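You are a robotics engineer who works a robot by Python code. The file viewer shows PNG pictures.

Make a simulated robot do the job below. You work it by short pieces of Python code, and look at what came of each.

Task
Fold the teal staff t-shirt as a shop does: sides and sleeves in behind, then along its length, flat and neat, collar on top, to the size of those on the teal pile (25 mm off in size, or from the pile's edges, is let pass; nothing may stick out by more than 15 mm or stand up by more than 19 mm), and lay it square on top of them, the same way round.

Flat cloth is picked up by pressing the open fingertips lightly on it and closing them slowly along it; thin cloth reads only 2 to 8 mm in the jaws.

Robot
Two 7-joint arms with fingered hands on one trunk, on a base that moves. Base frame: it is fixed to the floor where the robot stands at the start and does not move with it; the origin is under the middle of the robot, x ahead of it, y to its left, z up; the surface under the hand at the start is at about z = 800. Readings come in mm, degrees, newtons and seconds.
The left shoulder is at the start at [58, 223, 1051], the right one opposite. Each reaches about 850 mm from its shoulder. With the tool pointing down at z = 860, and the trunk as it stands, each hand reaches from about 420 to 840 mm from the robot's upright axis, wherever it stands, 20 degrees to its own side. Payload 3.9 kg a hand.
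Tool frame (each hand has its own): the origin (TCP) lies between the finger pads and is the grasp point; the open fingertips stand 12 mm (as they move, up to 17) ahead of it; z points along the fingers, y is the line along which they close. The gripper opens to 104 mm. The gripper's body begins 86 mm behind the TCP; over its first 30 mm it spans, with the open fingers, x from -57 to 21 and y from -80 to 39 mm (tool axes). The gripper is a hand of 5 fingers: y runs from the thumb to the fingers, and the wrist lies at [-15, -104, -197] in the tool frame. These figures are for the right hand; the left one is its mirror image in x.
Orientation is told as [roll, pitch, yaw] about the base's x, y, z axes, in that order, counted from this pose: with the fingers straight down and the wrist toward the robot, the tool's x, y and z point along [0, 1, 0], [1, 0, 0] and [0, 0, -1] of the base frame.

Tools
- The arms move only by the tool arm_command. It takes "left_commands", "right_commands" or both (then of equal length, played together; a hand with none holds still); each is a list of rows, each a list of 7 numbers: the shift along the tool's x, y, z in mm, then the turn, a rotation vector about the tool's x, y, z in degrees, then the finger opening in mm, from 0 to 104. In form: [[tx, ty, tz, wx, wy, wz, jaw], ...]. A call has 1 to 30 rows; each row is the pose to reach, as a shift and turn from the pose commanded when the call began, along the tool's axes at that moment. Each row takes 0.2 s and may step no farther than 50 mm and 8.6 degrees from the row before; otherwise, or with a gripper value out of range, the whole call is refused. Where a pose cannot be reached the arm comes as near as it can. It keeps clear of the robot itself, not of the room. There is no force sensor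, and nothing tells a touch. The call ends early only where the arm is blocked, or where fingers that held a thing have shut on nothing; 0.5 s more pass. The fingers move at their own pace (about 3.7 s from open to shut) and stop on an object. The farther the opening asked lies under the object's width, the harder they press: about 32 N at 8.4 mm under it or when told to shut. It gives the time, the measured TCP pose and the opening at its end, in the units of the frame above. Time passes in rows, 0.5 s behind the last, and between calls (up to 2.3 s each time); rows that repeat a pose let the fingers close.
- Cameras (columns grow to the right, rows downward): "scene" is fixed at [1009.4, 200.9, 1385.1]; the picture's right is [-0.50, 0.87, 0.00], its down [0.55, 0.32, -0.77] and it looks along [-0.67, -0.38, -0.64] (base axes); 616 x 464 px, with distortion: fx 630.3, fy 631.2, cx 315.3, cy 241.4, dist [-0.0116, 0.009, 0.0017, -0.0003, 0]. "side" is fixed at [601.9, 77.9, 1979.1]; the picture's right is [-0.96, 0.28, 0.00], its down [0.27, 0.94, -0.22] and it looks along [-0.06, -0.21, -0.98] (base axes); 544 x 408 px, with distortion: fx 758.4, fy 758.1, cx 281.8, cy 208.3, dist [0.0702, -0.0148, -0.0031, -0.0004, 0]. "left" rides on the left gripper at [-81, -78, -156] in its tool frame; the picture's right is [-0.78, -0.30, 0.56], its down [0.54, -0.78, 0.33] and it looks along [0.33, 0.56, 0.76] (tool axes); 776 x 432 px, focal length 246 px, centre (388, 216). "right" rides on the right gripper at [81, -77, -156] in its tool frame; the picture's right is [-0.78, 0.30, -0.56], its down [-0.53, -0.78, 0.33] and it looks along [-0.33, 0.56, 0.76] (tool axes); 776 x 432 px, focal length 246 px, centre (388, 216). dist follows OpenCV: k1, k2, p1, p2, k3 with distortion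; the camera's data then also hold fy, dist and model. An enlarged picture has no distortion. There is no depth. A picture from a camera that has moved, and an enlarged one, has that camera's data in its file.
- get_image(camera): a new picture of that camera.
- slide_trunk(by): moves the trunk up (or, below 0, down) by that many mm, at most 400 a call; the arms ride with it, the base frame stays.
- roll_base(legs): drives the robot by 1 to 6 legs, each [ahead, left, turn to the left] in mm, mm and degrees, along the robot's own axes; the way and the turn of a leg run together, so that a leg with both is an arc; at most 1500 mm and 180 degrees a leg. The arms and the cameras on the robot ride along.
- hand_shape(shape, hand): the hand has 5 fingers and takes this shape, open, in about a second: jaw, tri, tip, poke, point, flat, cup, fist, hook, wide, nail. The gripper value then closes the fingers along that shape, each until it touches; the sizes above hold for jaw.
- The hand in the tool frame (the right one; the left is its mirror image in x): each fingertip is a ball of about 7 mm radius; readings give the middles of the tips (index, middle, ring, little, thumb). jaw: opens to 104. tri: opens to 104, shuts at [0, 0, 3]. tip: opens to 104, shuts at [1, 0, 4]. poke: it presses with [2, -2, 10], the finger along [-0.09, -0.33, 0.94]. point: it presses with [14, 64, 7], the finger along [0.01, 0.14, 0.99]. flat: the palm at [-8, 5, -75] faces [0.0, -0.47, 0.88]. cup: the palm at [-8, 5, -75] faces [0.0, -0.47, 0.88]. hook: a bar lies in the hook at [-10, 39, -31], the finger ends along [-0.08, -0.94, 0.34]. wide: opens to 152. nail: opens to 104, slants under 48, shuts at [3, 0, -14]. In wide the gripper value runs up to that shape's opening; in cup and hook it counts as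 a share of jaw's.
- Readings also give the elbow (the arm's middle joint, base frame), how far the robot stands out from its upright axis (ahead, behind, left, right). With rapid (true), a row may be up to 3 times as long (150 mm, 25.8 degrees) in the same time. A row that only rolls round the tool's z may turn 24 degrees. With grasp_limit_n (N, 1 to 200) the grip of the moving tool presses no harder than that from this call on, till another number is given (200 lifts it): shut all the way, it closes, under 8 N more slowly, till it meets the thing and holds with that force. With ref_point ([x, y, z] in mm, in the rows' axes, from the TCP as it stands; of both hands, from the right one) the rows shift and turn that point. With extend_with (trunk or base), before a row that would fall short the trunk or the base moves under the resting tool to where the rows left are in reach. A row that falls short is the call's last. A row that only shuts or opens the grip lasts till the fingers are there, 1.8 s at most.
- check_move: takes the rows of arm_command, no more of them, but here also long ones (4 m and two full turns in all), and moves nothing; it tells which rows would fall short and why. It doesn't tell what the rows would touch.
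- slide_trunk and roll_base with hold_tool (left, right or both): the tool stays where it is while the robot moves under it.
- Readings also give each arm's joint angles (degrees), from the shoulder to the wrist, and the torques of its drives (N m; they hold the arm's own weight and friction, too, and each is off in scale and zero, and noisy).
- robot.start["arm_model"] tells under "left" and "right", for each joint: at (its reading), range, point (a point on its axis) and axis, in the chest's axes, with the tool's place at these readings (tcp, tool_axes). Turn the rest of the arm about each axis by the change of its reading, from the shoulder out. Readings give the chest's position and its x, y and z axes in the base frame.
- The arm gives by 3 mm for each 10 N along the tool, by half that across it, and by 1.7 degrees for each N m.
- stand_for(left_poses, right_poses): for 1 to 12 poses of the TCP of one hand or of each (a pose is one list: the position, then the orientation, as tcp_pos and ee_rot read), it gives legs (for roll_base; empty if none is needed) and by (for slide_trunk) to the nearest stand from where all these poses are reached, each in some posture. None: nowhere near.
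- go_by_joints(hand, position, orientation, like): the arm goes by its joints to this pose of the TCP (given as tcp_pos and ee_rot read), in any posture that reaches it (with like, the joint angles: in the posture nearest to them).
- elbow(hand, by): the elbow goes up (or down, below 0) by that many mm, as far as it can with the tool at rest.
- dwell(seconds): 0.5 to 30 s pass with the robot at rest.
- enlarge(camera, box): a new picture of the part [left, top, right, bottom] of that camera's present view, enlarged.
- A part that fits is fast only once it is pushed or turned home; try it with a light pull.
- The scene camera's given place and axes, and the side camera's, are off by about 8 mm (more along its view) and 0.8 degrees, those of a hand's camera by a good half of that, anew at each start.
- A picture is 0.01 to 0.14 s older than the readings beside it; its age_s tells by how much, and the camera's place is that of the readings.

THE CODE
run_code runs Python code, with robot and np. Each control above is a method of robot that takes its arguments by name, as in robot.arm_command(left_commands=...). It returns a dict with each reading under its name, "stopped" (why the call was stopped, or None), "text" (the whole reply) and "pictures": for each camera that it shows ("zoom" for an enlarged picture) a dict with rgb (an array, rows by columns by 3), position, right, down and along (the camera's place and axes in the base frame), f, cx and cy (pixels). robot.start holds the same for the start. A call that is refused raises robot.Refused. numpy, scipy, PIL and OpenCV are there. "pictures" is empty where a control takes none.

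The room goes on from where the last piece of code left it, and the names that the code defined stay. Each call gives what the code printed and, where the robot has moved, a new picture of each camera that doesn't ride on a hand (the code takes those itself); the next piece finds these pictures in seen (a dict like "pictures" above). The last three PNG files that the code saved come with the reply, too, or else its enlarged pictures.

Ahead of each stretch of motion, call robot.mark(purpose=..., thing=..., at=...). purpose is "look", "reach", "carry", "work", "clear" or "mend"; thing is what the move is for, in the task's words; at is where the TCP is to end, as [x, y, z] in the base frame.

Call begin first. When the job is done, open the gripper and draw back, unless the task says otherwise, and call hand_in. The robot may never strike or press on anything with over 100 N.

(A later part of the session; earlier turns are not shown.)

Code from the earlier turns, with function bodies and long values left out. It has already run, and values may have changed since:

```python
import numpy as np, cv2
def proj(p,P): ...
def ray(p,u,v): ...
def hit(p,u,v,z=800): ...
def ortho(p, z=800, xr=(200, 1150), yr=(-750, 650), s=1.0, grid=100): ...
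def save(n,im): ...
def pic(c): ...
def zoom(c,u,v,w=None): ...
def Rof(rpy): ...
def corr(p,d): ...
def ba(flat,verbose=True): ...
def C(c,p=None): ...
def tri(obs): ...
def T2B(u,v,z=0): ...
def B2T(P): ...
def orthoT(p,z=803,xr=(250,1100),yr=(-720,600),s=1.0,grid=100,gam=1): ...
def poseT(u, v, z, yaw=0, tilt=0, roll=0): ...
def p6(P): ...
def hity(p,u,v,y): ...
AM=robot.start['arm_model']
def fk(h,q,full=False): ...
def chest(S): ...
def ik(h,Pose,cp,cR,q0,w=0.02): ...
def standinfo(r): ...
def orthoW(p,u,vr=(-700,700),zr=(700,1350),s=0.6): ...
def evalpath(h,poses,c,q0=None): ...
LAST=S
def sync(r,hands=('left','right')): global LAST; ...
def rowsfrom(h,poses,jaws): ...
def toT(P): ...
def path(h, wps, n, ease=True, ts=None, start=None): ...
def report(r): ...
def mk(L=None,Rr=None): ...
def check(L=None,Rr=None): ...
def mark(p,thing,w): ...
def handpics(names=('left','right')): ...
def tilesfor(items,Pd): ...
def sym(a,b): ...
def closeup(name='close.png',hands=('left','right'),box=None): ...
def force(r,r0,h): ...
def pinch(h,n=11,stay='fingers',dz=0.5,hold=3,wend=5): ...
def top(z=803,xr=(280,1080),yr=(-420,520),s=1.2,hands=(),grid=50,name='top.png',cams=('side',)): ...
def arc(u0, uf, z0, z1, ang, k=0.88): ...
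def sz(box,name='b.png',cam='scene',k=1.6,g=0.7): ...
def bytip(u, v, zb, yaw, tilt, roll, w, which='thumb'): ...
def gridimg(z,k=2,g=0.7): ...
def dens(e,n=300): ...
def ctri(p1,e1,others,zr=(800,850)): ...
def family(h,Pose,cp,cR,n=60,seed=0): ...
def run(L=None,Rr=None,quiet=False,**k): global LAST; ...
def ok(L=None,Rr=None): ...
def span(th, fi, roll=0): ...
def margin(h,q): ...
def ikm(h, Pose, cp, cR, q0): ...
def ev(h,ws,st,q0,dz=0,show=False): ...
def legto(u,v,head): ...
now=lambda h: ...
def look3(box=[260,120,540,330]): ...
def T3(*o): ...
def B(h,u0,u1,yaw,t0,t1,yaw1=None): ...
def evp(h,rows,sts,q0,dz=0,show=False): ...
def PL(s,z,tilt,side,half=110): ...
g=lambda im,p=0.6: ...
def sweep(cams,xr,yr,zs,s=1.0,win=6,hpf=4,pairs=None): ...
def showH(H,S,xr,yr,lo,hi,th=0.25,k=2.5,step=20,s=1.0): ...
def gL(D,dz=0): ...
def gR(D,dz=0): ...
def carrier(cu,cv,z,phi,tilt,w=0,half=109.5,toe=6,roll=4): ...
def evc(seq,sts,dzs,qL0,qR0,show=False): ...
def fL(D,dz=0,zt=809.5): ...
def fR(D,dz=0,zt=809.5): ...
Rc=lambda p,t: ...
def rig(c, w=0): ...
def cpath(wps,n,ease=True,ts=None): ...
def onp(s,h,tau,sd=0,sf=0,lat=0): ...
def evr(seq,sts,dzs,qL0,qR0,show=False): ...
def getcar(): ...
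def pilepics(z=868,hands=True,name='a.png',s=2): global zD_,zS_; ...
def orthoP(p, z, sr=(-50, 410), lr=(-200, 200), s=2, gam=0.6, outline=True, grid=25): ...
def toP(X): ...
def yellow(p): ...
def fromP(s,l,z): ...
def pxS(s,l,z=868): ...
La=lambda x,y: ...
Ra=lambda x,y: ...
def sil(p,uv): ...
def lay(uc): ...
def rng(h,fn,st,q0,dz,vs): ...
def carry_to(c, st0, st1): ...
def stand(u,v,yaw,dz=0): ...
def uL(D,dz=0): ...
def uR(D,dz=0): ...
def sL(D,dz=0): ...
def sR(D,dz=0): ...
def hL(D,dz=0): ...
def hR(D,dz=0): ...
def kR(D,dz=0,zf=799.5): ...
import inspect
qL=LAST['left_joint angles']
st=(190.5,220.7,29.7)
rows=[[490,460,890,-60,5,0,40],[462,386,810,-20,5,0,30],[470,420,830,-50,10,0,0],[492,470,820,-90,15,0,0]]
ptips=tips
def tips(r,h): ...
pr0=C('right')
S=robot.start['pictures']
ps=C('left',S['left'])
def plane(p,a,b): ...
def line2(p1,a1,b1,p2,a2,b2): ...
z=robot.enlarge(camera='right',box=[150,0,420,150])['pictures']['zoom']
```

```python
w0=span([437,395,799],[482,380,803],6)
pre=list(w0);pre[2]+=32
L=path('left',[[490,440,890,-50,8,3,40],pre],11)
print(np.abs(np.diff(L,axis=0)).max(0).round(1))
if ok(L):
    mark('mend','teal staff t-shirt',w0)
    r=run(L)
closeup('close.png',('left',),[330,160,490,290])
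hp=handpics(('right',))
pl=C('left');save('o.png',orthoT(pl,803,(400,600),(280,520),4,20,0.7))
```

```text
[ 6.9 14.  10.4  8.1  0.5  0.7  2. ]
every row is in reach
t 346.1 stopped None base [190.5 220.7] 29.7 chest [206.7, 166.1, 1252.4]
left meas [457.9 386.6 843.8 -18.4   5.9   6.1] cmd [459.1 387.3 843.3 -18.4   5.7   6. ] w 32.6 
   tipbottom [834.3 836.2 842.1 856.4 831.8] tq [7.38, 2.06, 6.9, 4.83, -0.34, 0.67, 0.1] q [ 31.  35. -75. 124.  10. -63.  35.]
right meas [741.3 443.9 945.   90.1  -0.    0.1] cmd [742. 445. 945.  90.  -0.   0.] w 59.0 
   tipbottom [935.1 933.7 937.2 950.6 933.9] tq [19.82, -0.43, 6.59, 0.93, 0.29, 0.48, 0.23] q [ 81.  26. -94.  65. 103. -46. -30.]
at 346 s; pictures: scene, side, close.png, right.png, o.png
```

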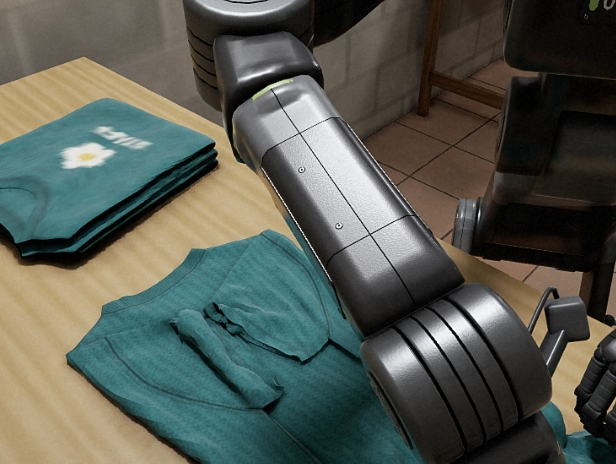

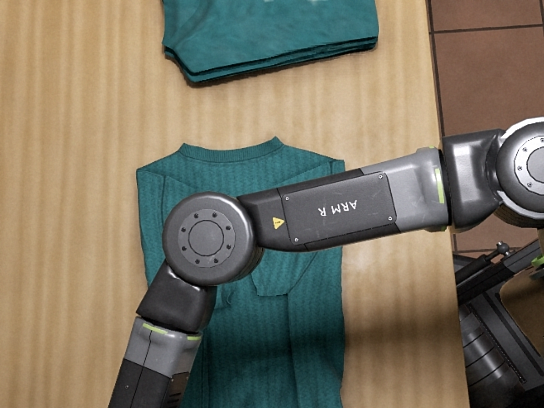

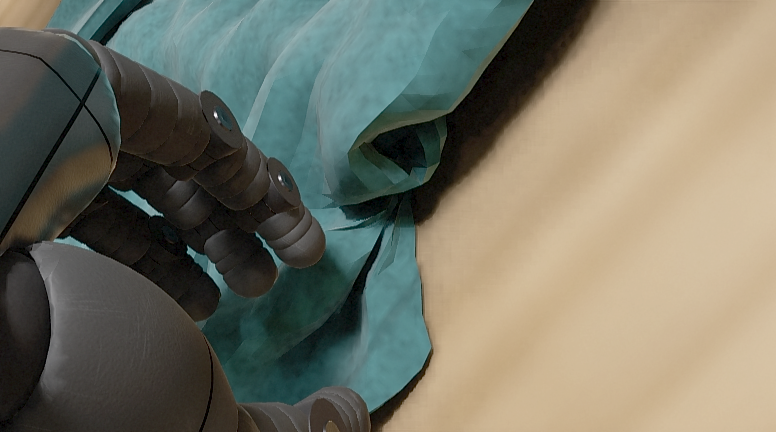

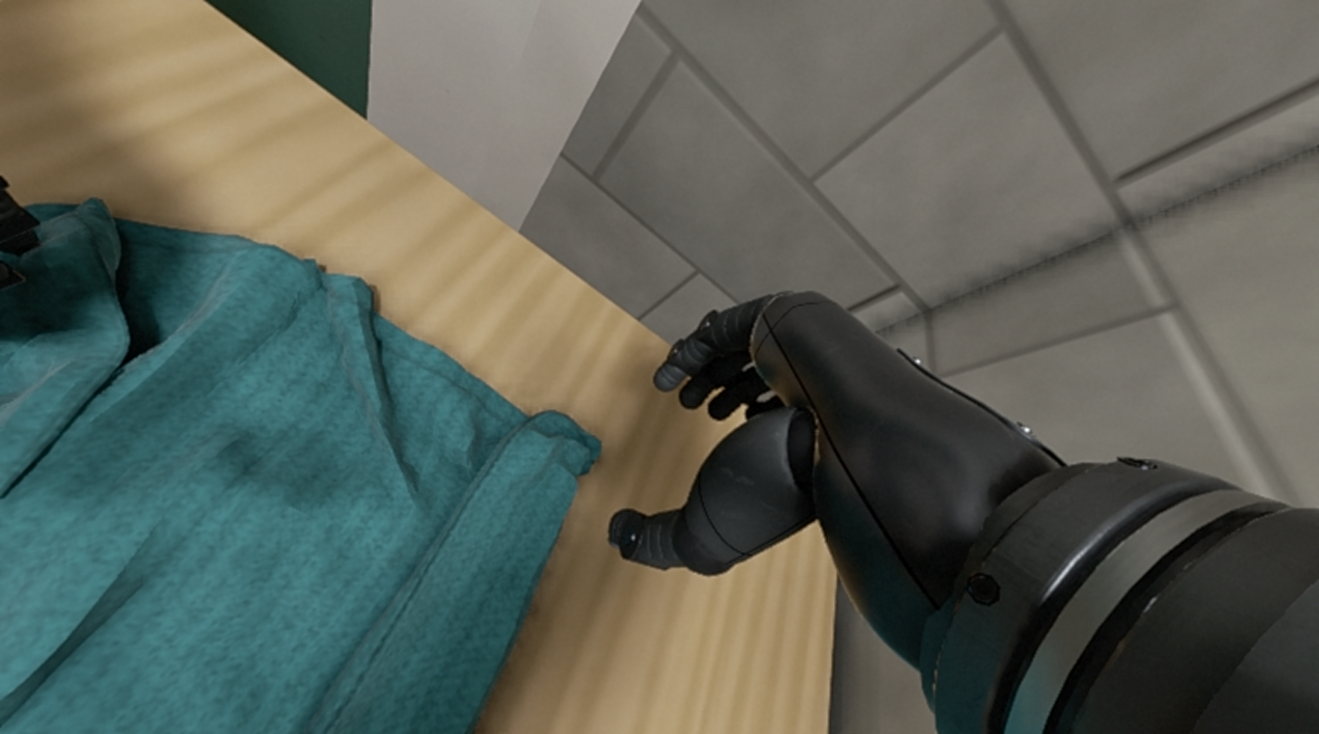

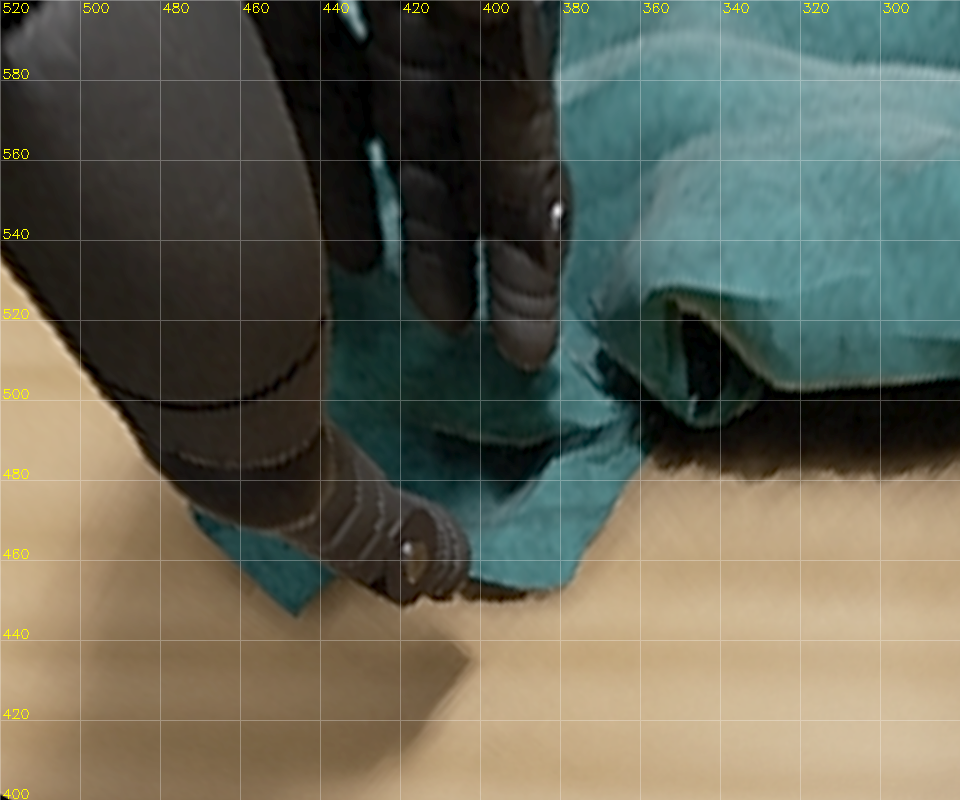

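```python
def closing(th,fi,roll,inner,D1=22,n=7,zend=None):
    th=np.array(th,float);fi=np.array(fi,float);rows=[]
    a,b=(fi,th) if inner=='fingers' else (th,fi)   # a stays, b slides
    D0=np.linalg.norm((b-a)[:2])
    for D in np.linspace(D0,D1,n+1)[1:]:
        p=a+(b-a)*D/D0;p[2]=b[2]
        rows.append(span(p,a,roll) if inner=='fingers' else span(a,p,roll))
    last=list(rows[-1]);last[6]=0
    return rows+[last]*3
th,fi=[437,396,798.7],[482,382,802]
w0=span(th,fi,6)
dn=[[*w0[:2],w0[2]+dz,*w0[3:]] for dz in(16,5,0)]
L=np.array(dn+closing(th,fi,6,'fingers'))
print(L.round(1))
r=run(L)
closeup('close.png',('left',),[330,160,490,290])
```

```text
[[459.2 388.8 826.7 -17.3   4.9   6.   32.3]
 [459.2 388.8 815.7 -17.3   4.9   6.   32.3]
 [459.2 388.8 810.7 -17.3   4.9   6.   32.3]
 [460.9 388.2 810.7 -17.3   5.2   6.   28.7]
 [462.6 387.7 810.7 -17.3   5.7   6.   25.1]
 [464.2 387.2 810.7 -17.3   6.3   6.   21.6]
 [465.9 386.7 810.7 -17.3   7.    6.   18. ]
 [467.6 386.2 810.7 -17.3   7.8   6.   14.5]
 [469.2 385.6 810.6 -17.3   8.9   6.   10.9]
 [470.9 385.1 810.6 -17.3  10.3   6.    7.4]
 [470.9 385.1 810.6 -17.3  10.3   6.    0. ]
 [470.9 385.1 810.6 -17.3  10.3   6.    0. ]
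 [470.9 385.1 810.6 -17.3  10.3   6.    0. ]]
t 349.4 stopped None base [190.5 220.7] 29.7 chest [206.3, 166.1, 1252.5]
left meas [469.4 383.5 812.1 -17.6  10.2   6.1] cmd [470.9 385.1 810.6 -17.3  10.3   6. ] w 5.8 
   tipbottom [803.1 805.5 807.8 822.1 805.5] tq [6.25, 2.5, 4.6, 3.41, -0.17, 0.22, -0.01] q [ 26.  34. -75. 117.   2. -54.  37.]
right meas [741.2 443.9 945.1  90.1  -0.    0.1] cmd [742. 445. 945.  90.  -0.   0.] w 59.0 
   tipbottom [935.2 933.8 937.3 950.7 934. ] tq [19.5, -0.08, 6.19, 1.12, 0.28, 0.59, 0.24] q [ 81.  26. -94.  65. 103. -46. -30.]
at 350 s; pictures: scene, side, close.png
```

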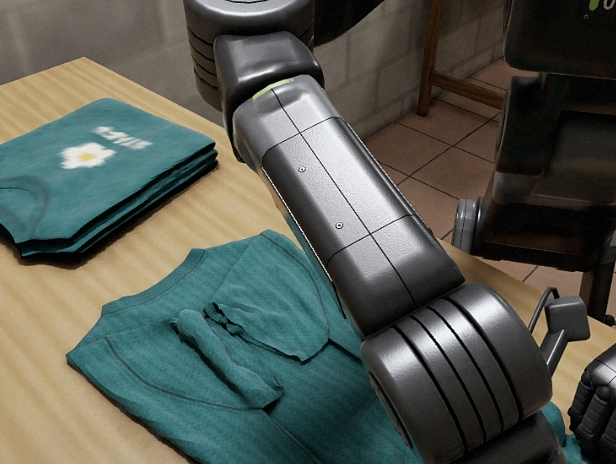

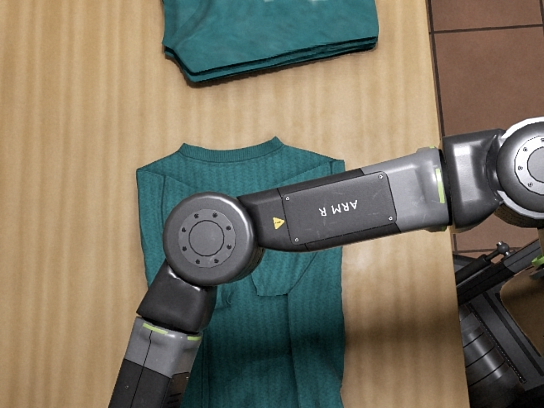

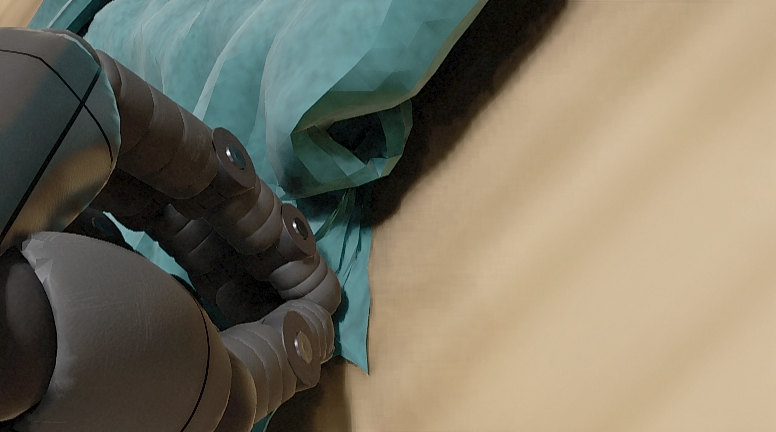

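```python
L=path('left',[[460,400,826,-35,12,5,0],[455,440,828,-65,14,3,0]],8)
print(np.abs(np.diff(L,axis=0)).max(0).round(1))
if ok(L):
    mark('mend','teal staff t-shirt',L[-1])
    r=run(L)
closeup('close.png',('left',),[300,110,520,300])
z6=robot.enlarge(camera='right',box=[0,60,300,300])['pictures']['zoom']
save('c.png',cv2.resize(g(z6['rgb'],0.6),None,fx=1.6,fy=1.6,interpolation=cv2.INTER_CUBIC))
```

```text
[4.  9.4 6.  7.4 0.6 0.5 0. ]
every row is in reach
!! ['stopped in row 7 (left hand): the held thing left the tool; the commanded pose is now the measured one']
t 352.6 stopped stopped in row 7 (left hand): the held thing left the tool; the commanded pose is now the measured one base [190.5 220.8] 29.7 chest [207.2, 166.7, 1253.1]
left meas [453.9 419.4 826.9 -57.1  14.    3.3] cmd [453.9 419.4 826.9 -57.1  14.    3.3] w 0.0 
   tipbottom [816.6 815.3 820.7 833.9 815. ] tq [11.39, 1.16, 7.48, 1.15, 0.03, 1.13, 0.08] q [  84.   35. -136.  107.   80.    6.  -18.]
right meas [741.3 444.2 945.1  90.1  -0.    0.1] cmd [742. 445. 945.  90.  -0.   0.] w 59.0 
   tipbottom [935.2 933.8 937.3 950.7 934. ] tq [19.27, -0.37, 6.42, 1.06, 0.26, 0.6, 0.21] q [ 81.  26. -94.  65. 103. -45. -30.]
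at 353 s; pictures: scene, side, close.png, c.png
```

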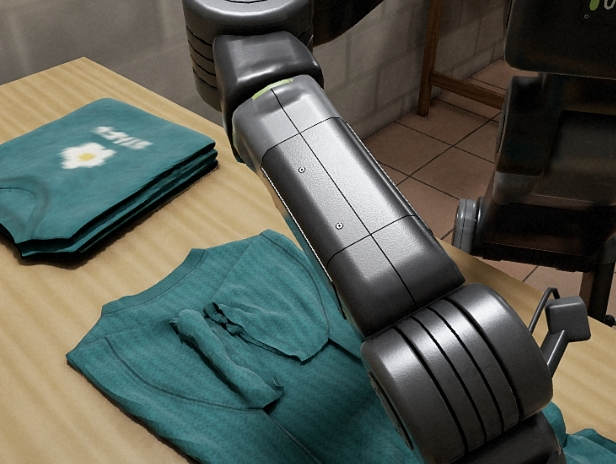

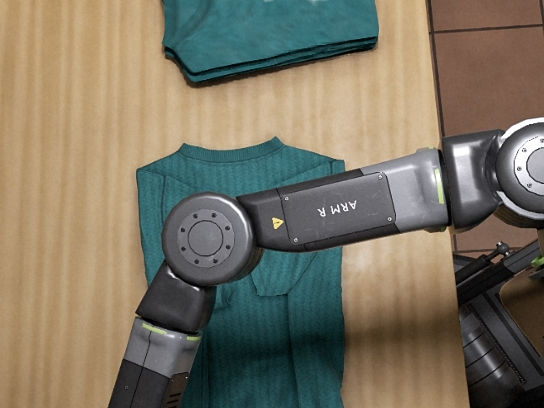

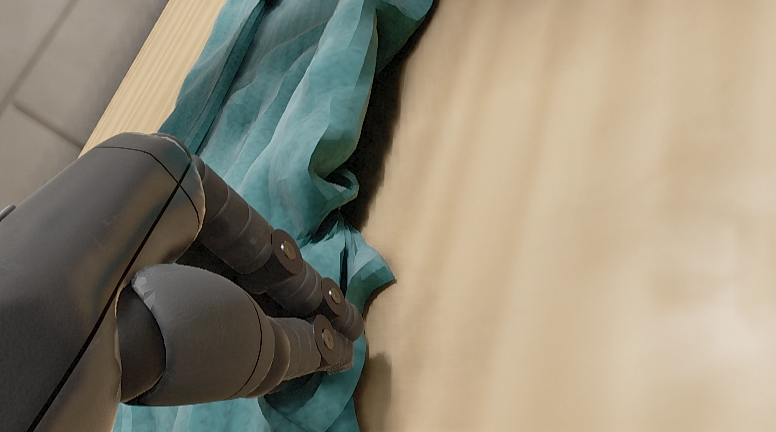

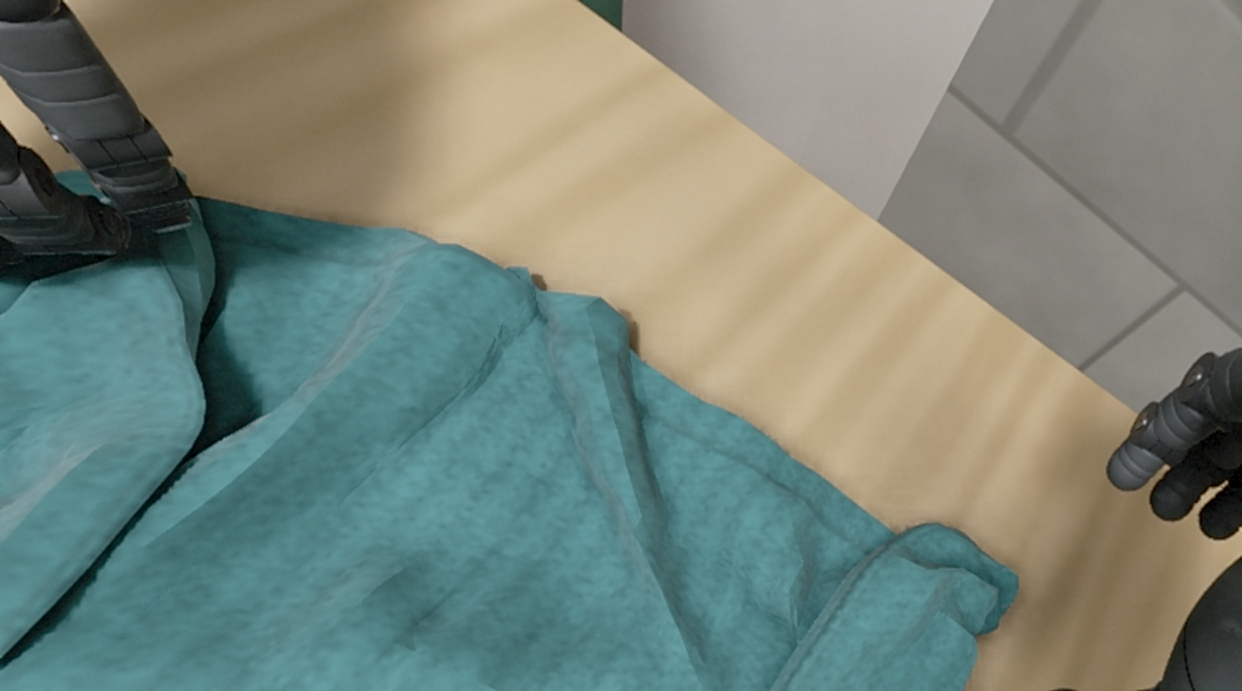

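```python
L=path('left',[[456,428,850,-60,12,2,20],[462,445,872,-60,8,0,36]],4)
if ok(L):
    mark('mend','teal staff t-shirt',[470,450,815])
    r=run(L)
za=robot.enlarge(camera='left',box=[330,150,530,320])['pictures']['zoom']
save('a.png',cv2.resize(g(za['rgb'],0.6),None,fx=1.8,fy=1.8,interpolation=cv2.INTER_CUBIC))
zb=robot.enlarge(camera='right',box=[0,90,200,260])['pictures']['zoom']
save('b.png',cv2.resize(g(zb['rgb'],0.6),None,fx=1.8,fy=1.8,interpolation=cv2.INTER_CUBIC))
print(B2T(r['left_elbow']))
```

```text
every row is in reach
t 356.4 stopped None base [190.5 220.7] 29.7 chest [207.2, 166.3, 1257.7]
left meas [462.1 444.3 873.3 -59.9   7.9   0.2] cmd [462. 445. 872. -60.   8.   0.] w 25.6 
   tipbottom [865.4 865.3 869.9 881.3 860.3] tq [12.18, 0.17, 6.89, -0.3, 0.18, 0.62, 0.06] q [ 100.   28. -146.  108.   31.   10.   43.]
right meas [741.6 443.9 946.2  90.1  -0.    0.2] cmd [742. 445. 945.  90.  -0.   0.] w 59.0 
   tipbottom [936.3 935.9 938.3 951.8 935.1] tq [18.85, -0.86, 6.27, 0.96, 0.37, 0.61, 0.23] q [ 80.  26. -94.  65. 103. -45. -30.]
[ 270.60650321  691.12742705 1294.        ]
at 357 s; pictures: scene, side, a.png, b.png
```

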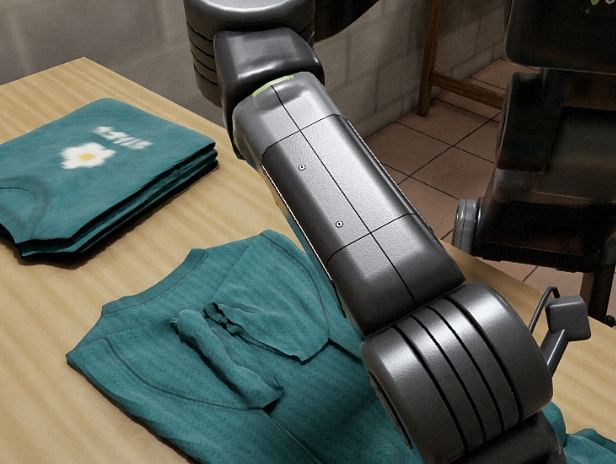

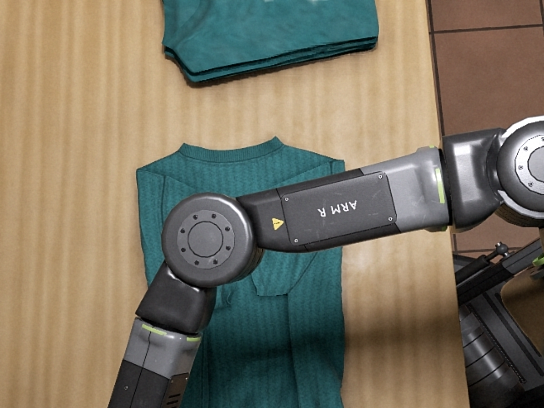

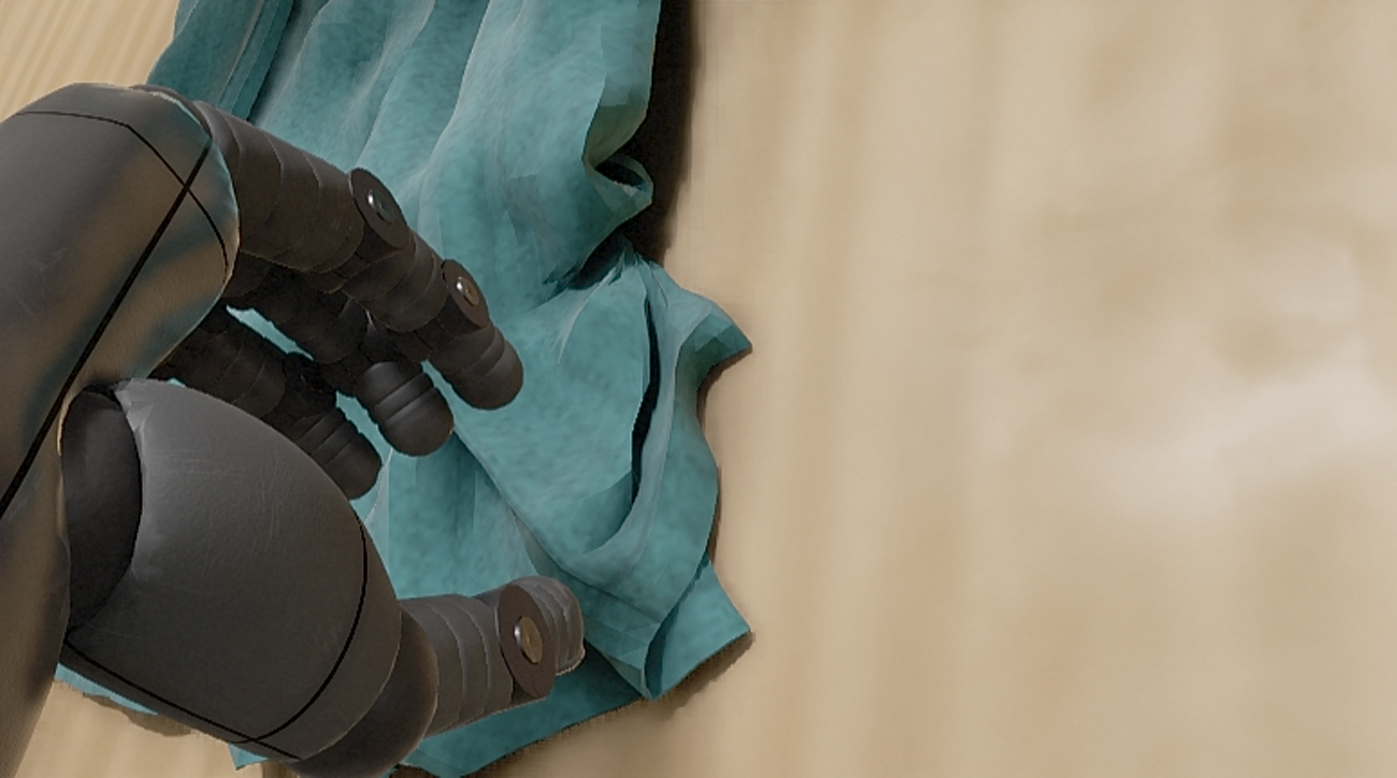

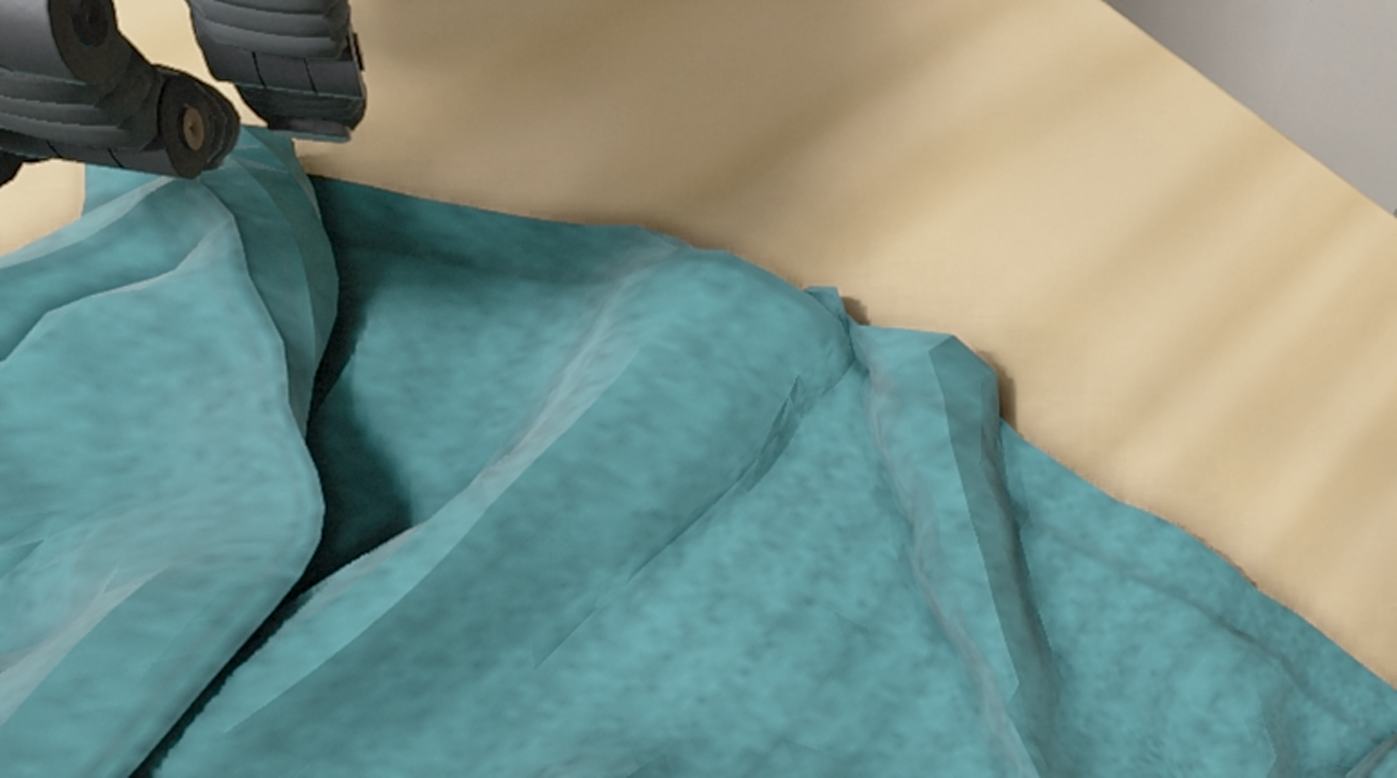

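```python
Za,Zb=C('left',za),C('right',zb)
print(T3((Za,(650,697),1.8),(Zb,(292,140),1.8)), T3((Za,(585,588),1.8),(Zb,(228,222),1.8)), T3((Za,(750,630),1.8),(Zb,(85,168),1.8)))
for q in[(655,640),(585,588),(515,515),(455,430)]: print(q,[B2T(hit(Za,q[0]/1.8,q[1]/1.8,z)).round() for z in(810,820)])
qL=LAST['left_joint angles'];qR=LAST['right_joint angles']
rows=[[478,443,850,-100,4,0,34],[478,443,815,-124,0,0,34],[440,445,850,-130,0,0,0],[375,445,825,-135,0,0,0],[480,470,890,-140,0,0,0],[585,470,825,-150,0,0,0]]
print(evp('left',rows,[st]*6,qL,195,True))
print(ok(np.array(rows)))
print(robot.start['arm_model']['left'].keys() if isinstance(robot.start['arm_model']['left'],dict) else type(robot.start['arm_model']['left']))
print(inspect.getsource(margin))
print(rng)
```

```text
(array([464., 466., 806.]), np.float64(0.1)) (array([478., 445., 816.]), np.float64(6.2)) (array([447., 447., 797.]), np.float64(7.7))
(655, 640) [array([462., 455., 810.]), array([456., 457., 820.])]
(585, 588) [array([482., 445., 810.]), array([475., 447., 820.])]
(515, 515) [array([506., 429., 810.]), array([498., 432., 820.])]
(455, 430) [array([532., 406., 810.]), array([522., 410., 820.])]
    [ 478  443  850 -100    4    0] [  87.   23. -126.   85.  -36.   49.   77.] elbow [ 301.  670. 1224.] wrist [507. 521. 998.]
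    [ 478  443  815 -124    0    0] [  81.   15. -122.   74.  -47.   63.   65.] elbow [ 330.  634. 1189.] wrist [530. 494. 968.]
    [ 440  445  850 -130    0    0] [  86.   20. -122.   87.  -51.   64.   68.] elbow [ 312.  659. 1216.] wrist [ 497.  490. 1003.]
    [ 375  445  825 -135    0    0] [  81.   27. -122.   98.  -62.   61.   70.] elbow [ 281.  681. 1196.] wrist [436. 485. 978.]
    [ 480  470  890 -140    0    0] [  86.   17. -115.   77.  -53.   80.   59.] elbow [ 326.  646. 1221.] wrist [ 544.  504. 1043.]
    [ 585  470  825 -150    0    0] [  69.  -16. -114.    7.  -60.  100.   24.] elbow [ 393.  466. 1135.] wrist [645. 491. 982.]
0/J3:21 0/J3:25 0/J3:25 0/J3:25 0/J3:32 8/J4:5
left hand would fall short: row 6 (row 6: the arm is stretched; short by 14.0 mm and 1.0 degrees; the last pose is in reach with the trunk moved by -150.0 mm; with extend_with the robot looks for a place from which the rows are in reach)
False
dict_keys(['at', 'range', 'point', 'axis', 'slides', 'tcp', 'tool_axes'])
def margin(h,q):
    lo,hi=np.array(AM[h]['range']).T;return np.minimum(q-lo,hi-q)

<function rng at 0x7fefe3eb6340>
at 357 s; pictures: scene, side
```

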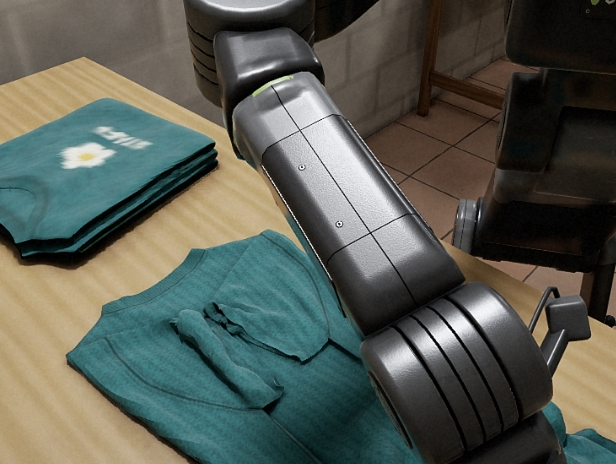

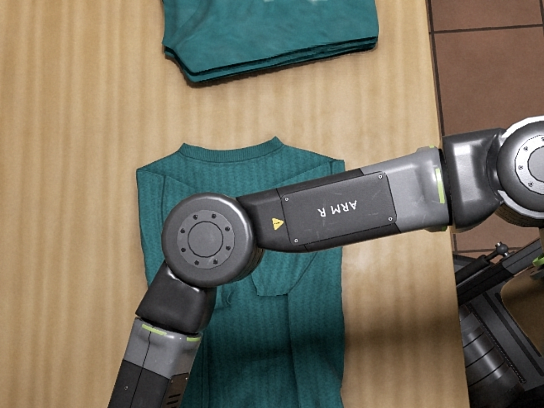

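```python
rows=[[470,445,875,-20,5,0,34],[475,445,870,20,2,0,34],[480,446,850,52,0,0,34],[480,446,815,52,0,0,34],[440,445,850,35,0,0,0],[375,445,825,10,0,0,0],[480,470,890,5,0,0,0],[585,470,825,0,10,0,0]]
print(evp('left',rows,[st]*8,qL,195,True))
print(ok(np.array(rows)))
print(np.array(AM['left']['range']))
print(ok(None,np.array([[738,462,850,90,-8,0,10],[738,462,812,90,-10,0,0]])))
```

```text
[470 445 875 -20   5   0] [  83.   41. -122.  122.   18.  -37.   71.] elbow [ 213.  721. 1209.] wrist [ 396.  488. 1022.]
    [475 445 870  20   2   0] [  71.   31. -110.  124.   18.  -79.   99.] elbow [ 249.  688. 1148.] wrist [ 398.  433. 1021.]
    [480 446 850  52   0   0] [  73.   18. -114.  114.   33.  -95.  130.] elbow [ 310.  641. 1152.] wrist [ 424.  399. 1003.]
    [480 446 815  52   0   0] [  72.   16. -119.  109.   31.  -91.  133.] elbow [ 315.  632. 1142.] wrist [424. 399. 968.]
    [440 445 850  35   0   0] [  77.   24. -122.  125.   23.  -87.  124.] elbow [ 288.  669. 1170.] wrist [ 373.  416. 1003.]
    [375 445 825  10   0   0] [  66.   41. -123.  132.    2.  -72.   99.] elbow [ 188.  711. 1135.] wrist [302. 447. 978.]
    [480 470 890   5   0   0] [  82.   38. -116.  124.   26.  -60.   85.] elbow [ 228.  714. 1204.] wrist [ 408.  479. 1043.]
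    [585 470 825   0  10   0] [  72.   28. -114.   98.   11.  -43.   87.] elbow [ 266.  677. 1150.] wrist [488. 485. 964.]
0/J4:22 0/J4:20 0/J6:20 0/J6:24 0/J4:19 0/J4:12 0/J4:20 0/J3:33
every row is in reach
True
[[ -66.  170.]
 [ -23.  147.]
 [-147.  147.]
 [   2.  144.]
 [-164.  164.]
 [-115.  115.]
 [-172.  172.]]
every row is in reach
True
at 357 s; pictures: scene, side
```

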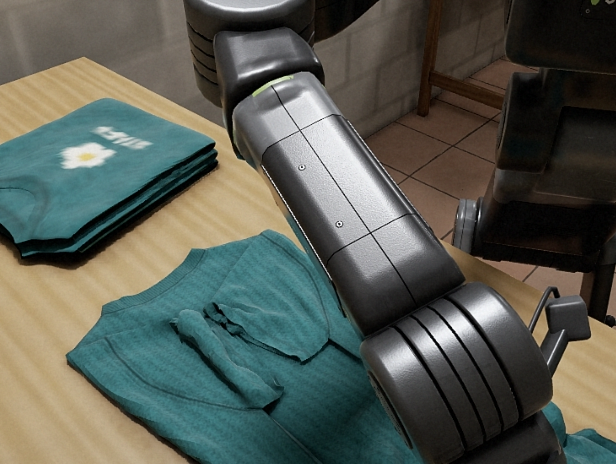

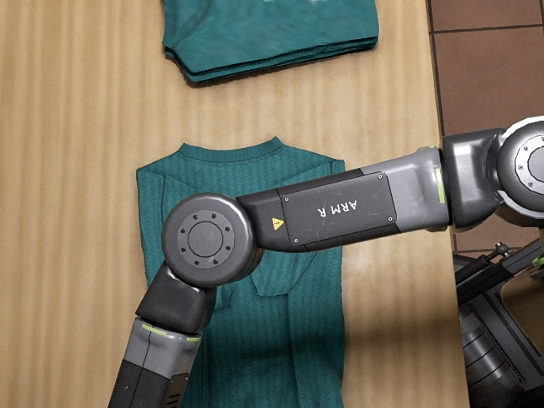

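```python
wp=[483,443,816,46,0,0,34]
L=path('left',[[472,444,872,-5,4,0,34],[482,443,852,42,0,0,34]],15,ease=False)
L=np.vstack([L,[[483,443,836,46,0,0,34],[483,443,824,46,0,0,34]]])
print(np.abs(np.diff(L,axis=0)).max(0).round(1));print(ptips('left',wp))
if ok(L):
    mark('mend','teal staff t-shirt',wp)
    r=run(L)
closeup('close.png',('left',),[310,170,490,310])
zb=robot.enlarge(camera='right',box=[0,90,150,220])['pictures']['zoom']
save('b.png',cv2.resize(g(zb['rgb'],0.6),None,fx=1.5,fy=1.5,interpolation=cv2.INTER_CUBIC))
```

```text
[ 1.4  0.1 16.   7.3  0.6  0.   0.4]
[[504.  456.1 805.3]
 [491.8 467.9 805. ]
 [480.7 480.  809. ]
 [470.2 490.6 823.3]
 [465.6 425.  806.3]]
every row is in reach
t 360.4 stopped None base [190.5 220.7] 29.7 chest [207.0, 166.2, 1258.2]
left meas [482.8 442.9 824.   46.   -0.   -0.1] cmd [483. 443. 824.  46.  -0.   0.] w 33.8 
   tipbottom [813.5 813.4 817.3 828.7 814.5] tq [10.27, 0.17, 7.74, 2.77, -0.46, -0.28, 0.0] q [ 53.  23. -97. 110.  15. -96. 109.]
right meas [741.4 444.  945.1  90.1  -0.    0.1] cmd [742. 445. 945.  90.  -0.   0.] w 59.0 
   tipbottom [935.2 934.8 937.3 950.7 934. ] tq [19.61, -0.47, 6.4, 1.27, 0.27, 0.63, 0.23] q [ 80.  26. -94.  65. 103. -45. -30.]
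at 360 s; pictures: scene, side, close.png, b.png
```

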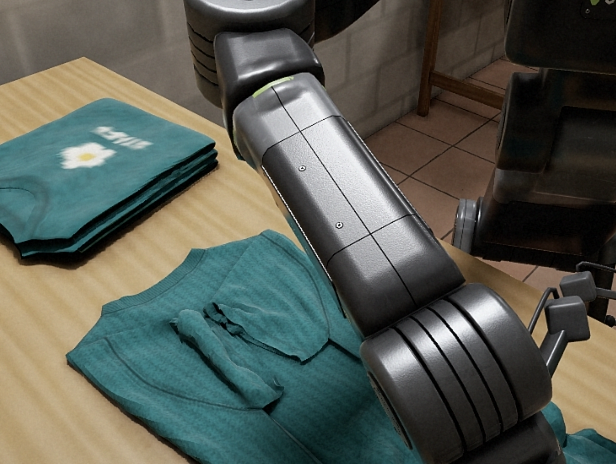

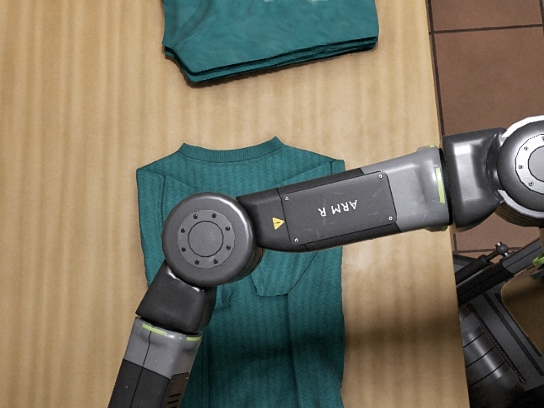

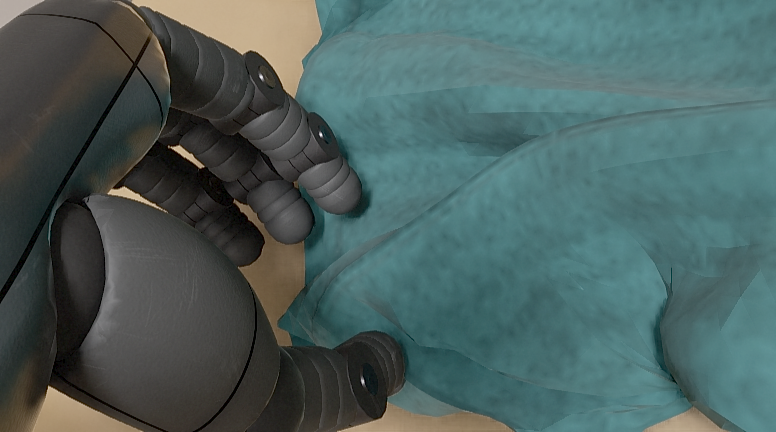

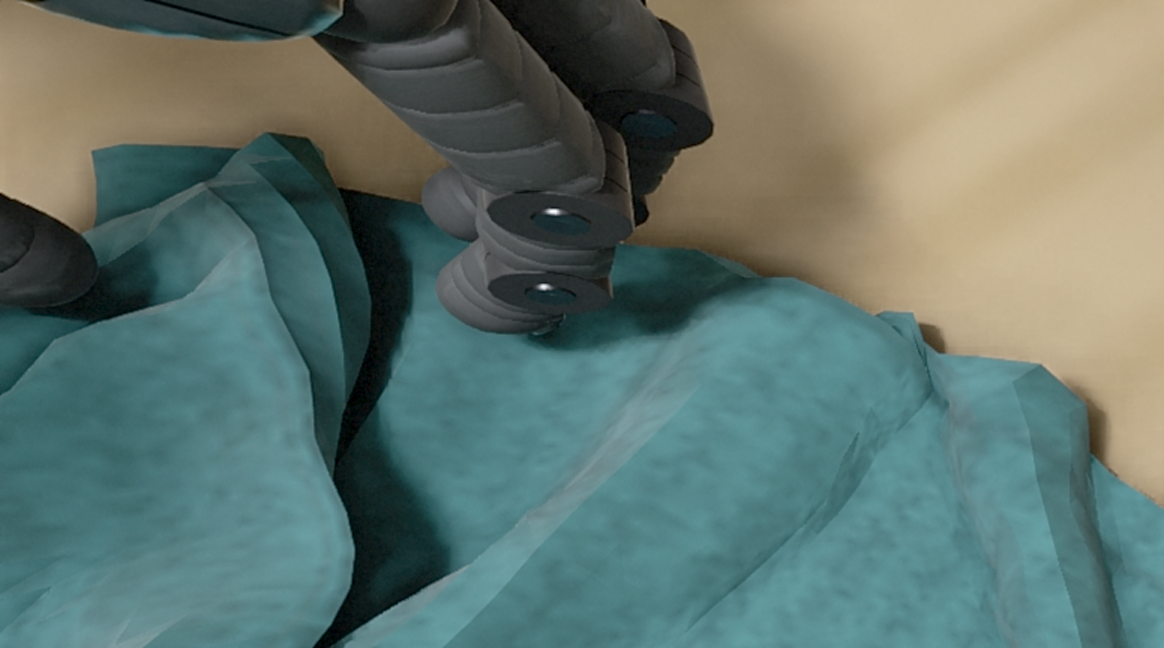

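```python
L=np.array([[479,439,820,46,0,0,34],[478,438,814.5,46,0,0,33]]+[[478,438,814,46,0,0,j] for j in(28,23,18,13,8,0,0,0)],float)
r=run(L)
closeup('close.png',('left',),[310,170,490,310])
zb=robot.enlarge(camera='right',box=[0,90,150,220])['pictures']['zoom']
save('b.png',cv2.resize(g(zb['rgb'],0.6),None,fx=1.5,fy=1.5,interpolation=cv2.INTER_CUBIC))
```

```text
t 363.5 stopped None base [190.5 220.7] 29.7 chest [207.0, 166.1, 1258.2]
left meas [477.5 437.8 814.   45.9  -0.   -0.1] cmd [478. 438. 814.  46.  -0.   0.] w 8.5 
   tipbottom [804.7 804.3 806.9 818.9 807.6] tq [9.9, -0.48, 7.26, 2.95, -0.43, -0.37, 0.06] q [ 52.  22. -98. 110.  14. -96. 110.]
right meas [741.5 443.9 945.1  90.1  -0.    0.1] cmd [742. 445. 945.  90.  -0.   0.] w 59.0 
   tipbottom [935.2 934.8 937.3 950.7 934. ] tq [19.31, -0.47, 6.52, 1.1, 0.28, 0.57, 0.23] q [ 80.  26. -94.  65. 103. -45. -30.]
at 363 s; pictures: scene, side, close.png, b.png
```

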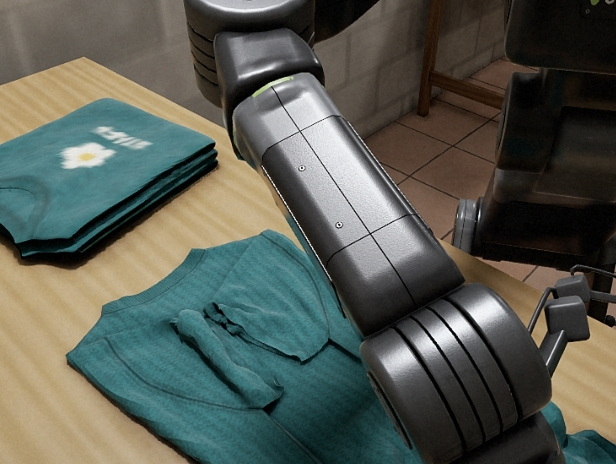

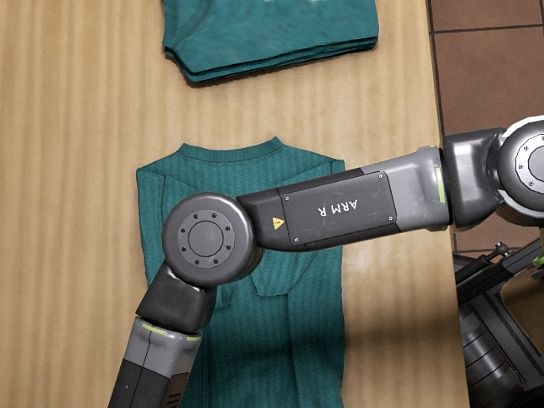

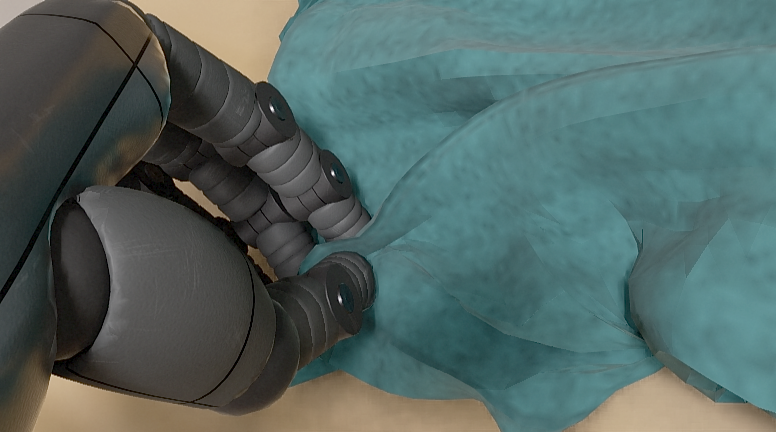

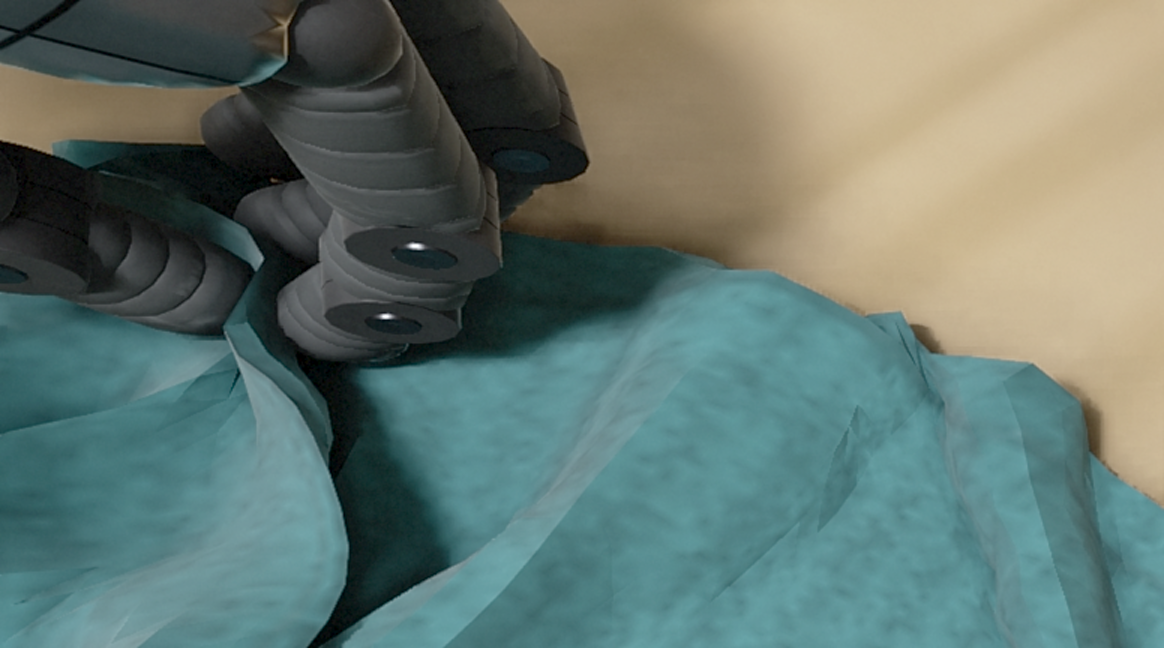

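```python
wR=[733,448,815,90,-5,0,16]
print(ptips('right',wR))
Rr=path('right',[[737,447,870,90,-3,0,30],[733,448,828,90,-5,0,16],wR],10,ts=[0,0.45,0.8,1])
L=path('left',[[472,438,832,42,0,0,0],[440,440,850,25,-5,0,0]],10)
if ok(L,Rr):
    mark('mend','teal staff t-shirt',L[-1])
    r=run(L,Rr)
hp=handpics()
```

```text
[[727.  462.6 802.9]
 [744.  462.6 802.7]
 [760.2 463.9 806.6]
 [775.2 466.3 819.5]
 [733.  431.8 806.6]]
every row is in reach
t 366.0 stopped None base [190.5 220.7] 29.7 chest [206.7, 166.4, 1257.2]
left meas [439.5 439.9 850.5  25.1  -5.2   0. ] cmd [440. 440. 850.  25.  -5.  -0.] w 7.7 
   tipbottom [840.3 839.5 842.6 854.9 844.4] tq [9.46, 1.22, 7.79, 2.86, -0.35, -0.08, 0.03] q [  58.   33. -100.  124.   20.  -85.   94.]
right meas [732.6 446.8 816.1  90.2  -5.1  -0.1] cmd [733. 448. 815.  90.  -5.   0.] w 14.8 
   tipbottom [806.2 806.1 808.8 819.4 809.3] tq [18.13, -1.28, 4.58, 1.11, 0.29, 0.28, 0.16] q [ 69.  16. -95.  47. 103. -41. -40.]
at 367 s; pictures: scene, side, left.png, right.png
```

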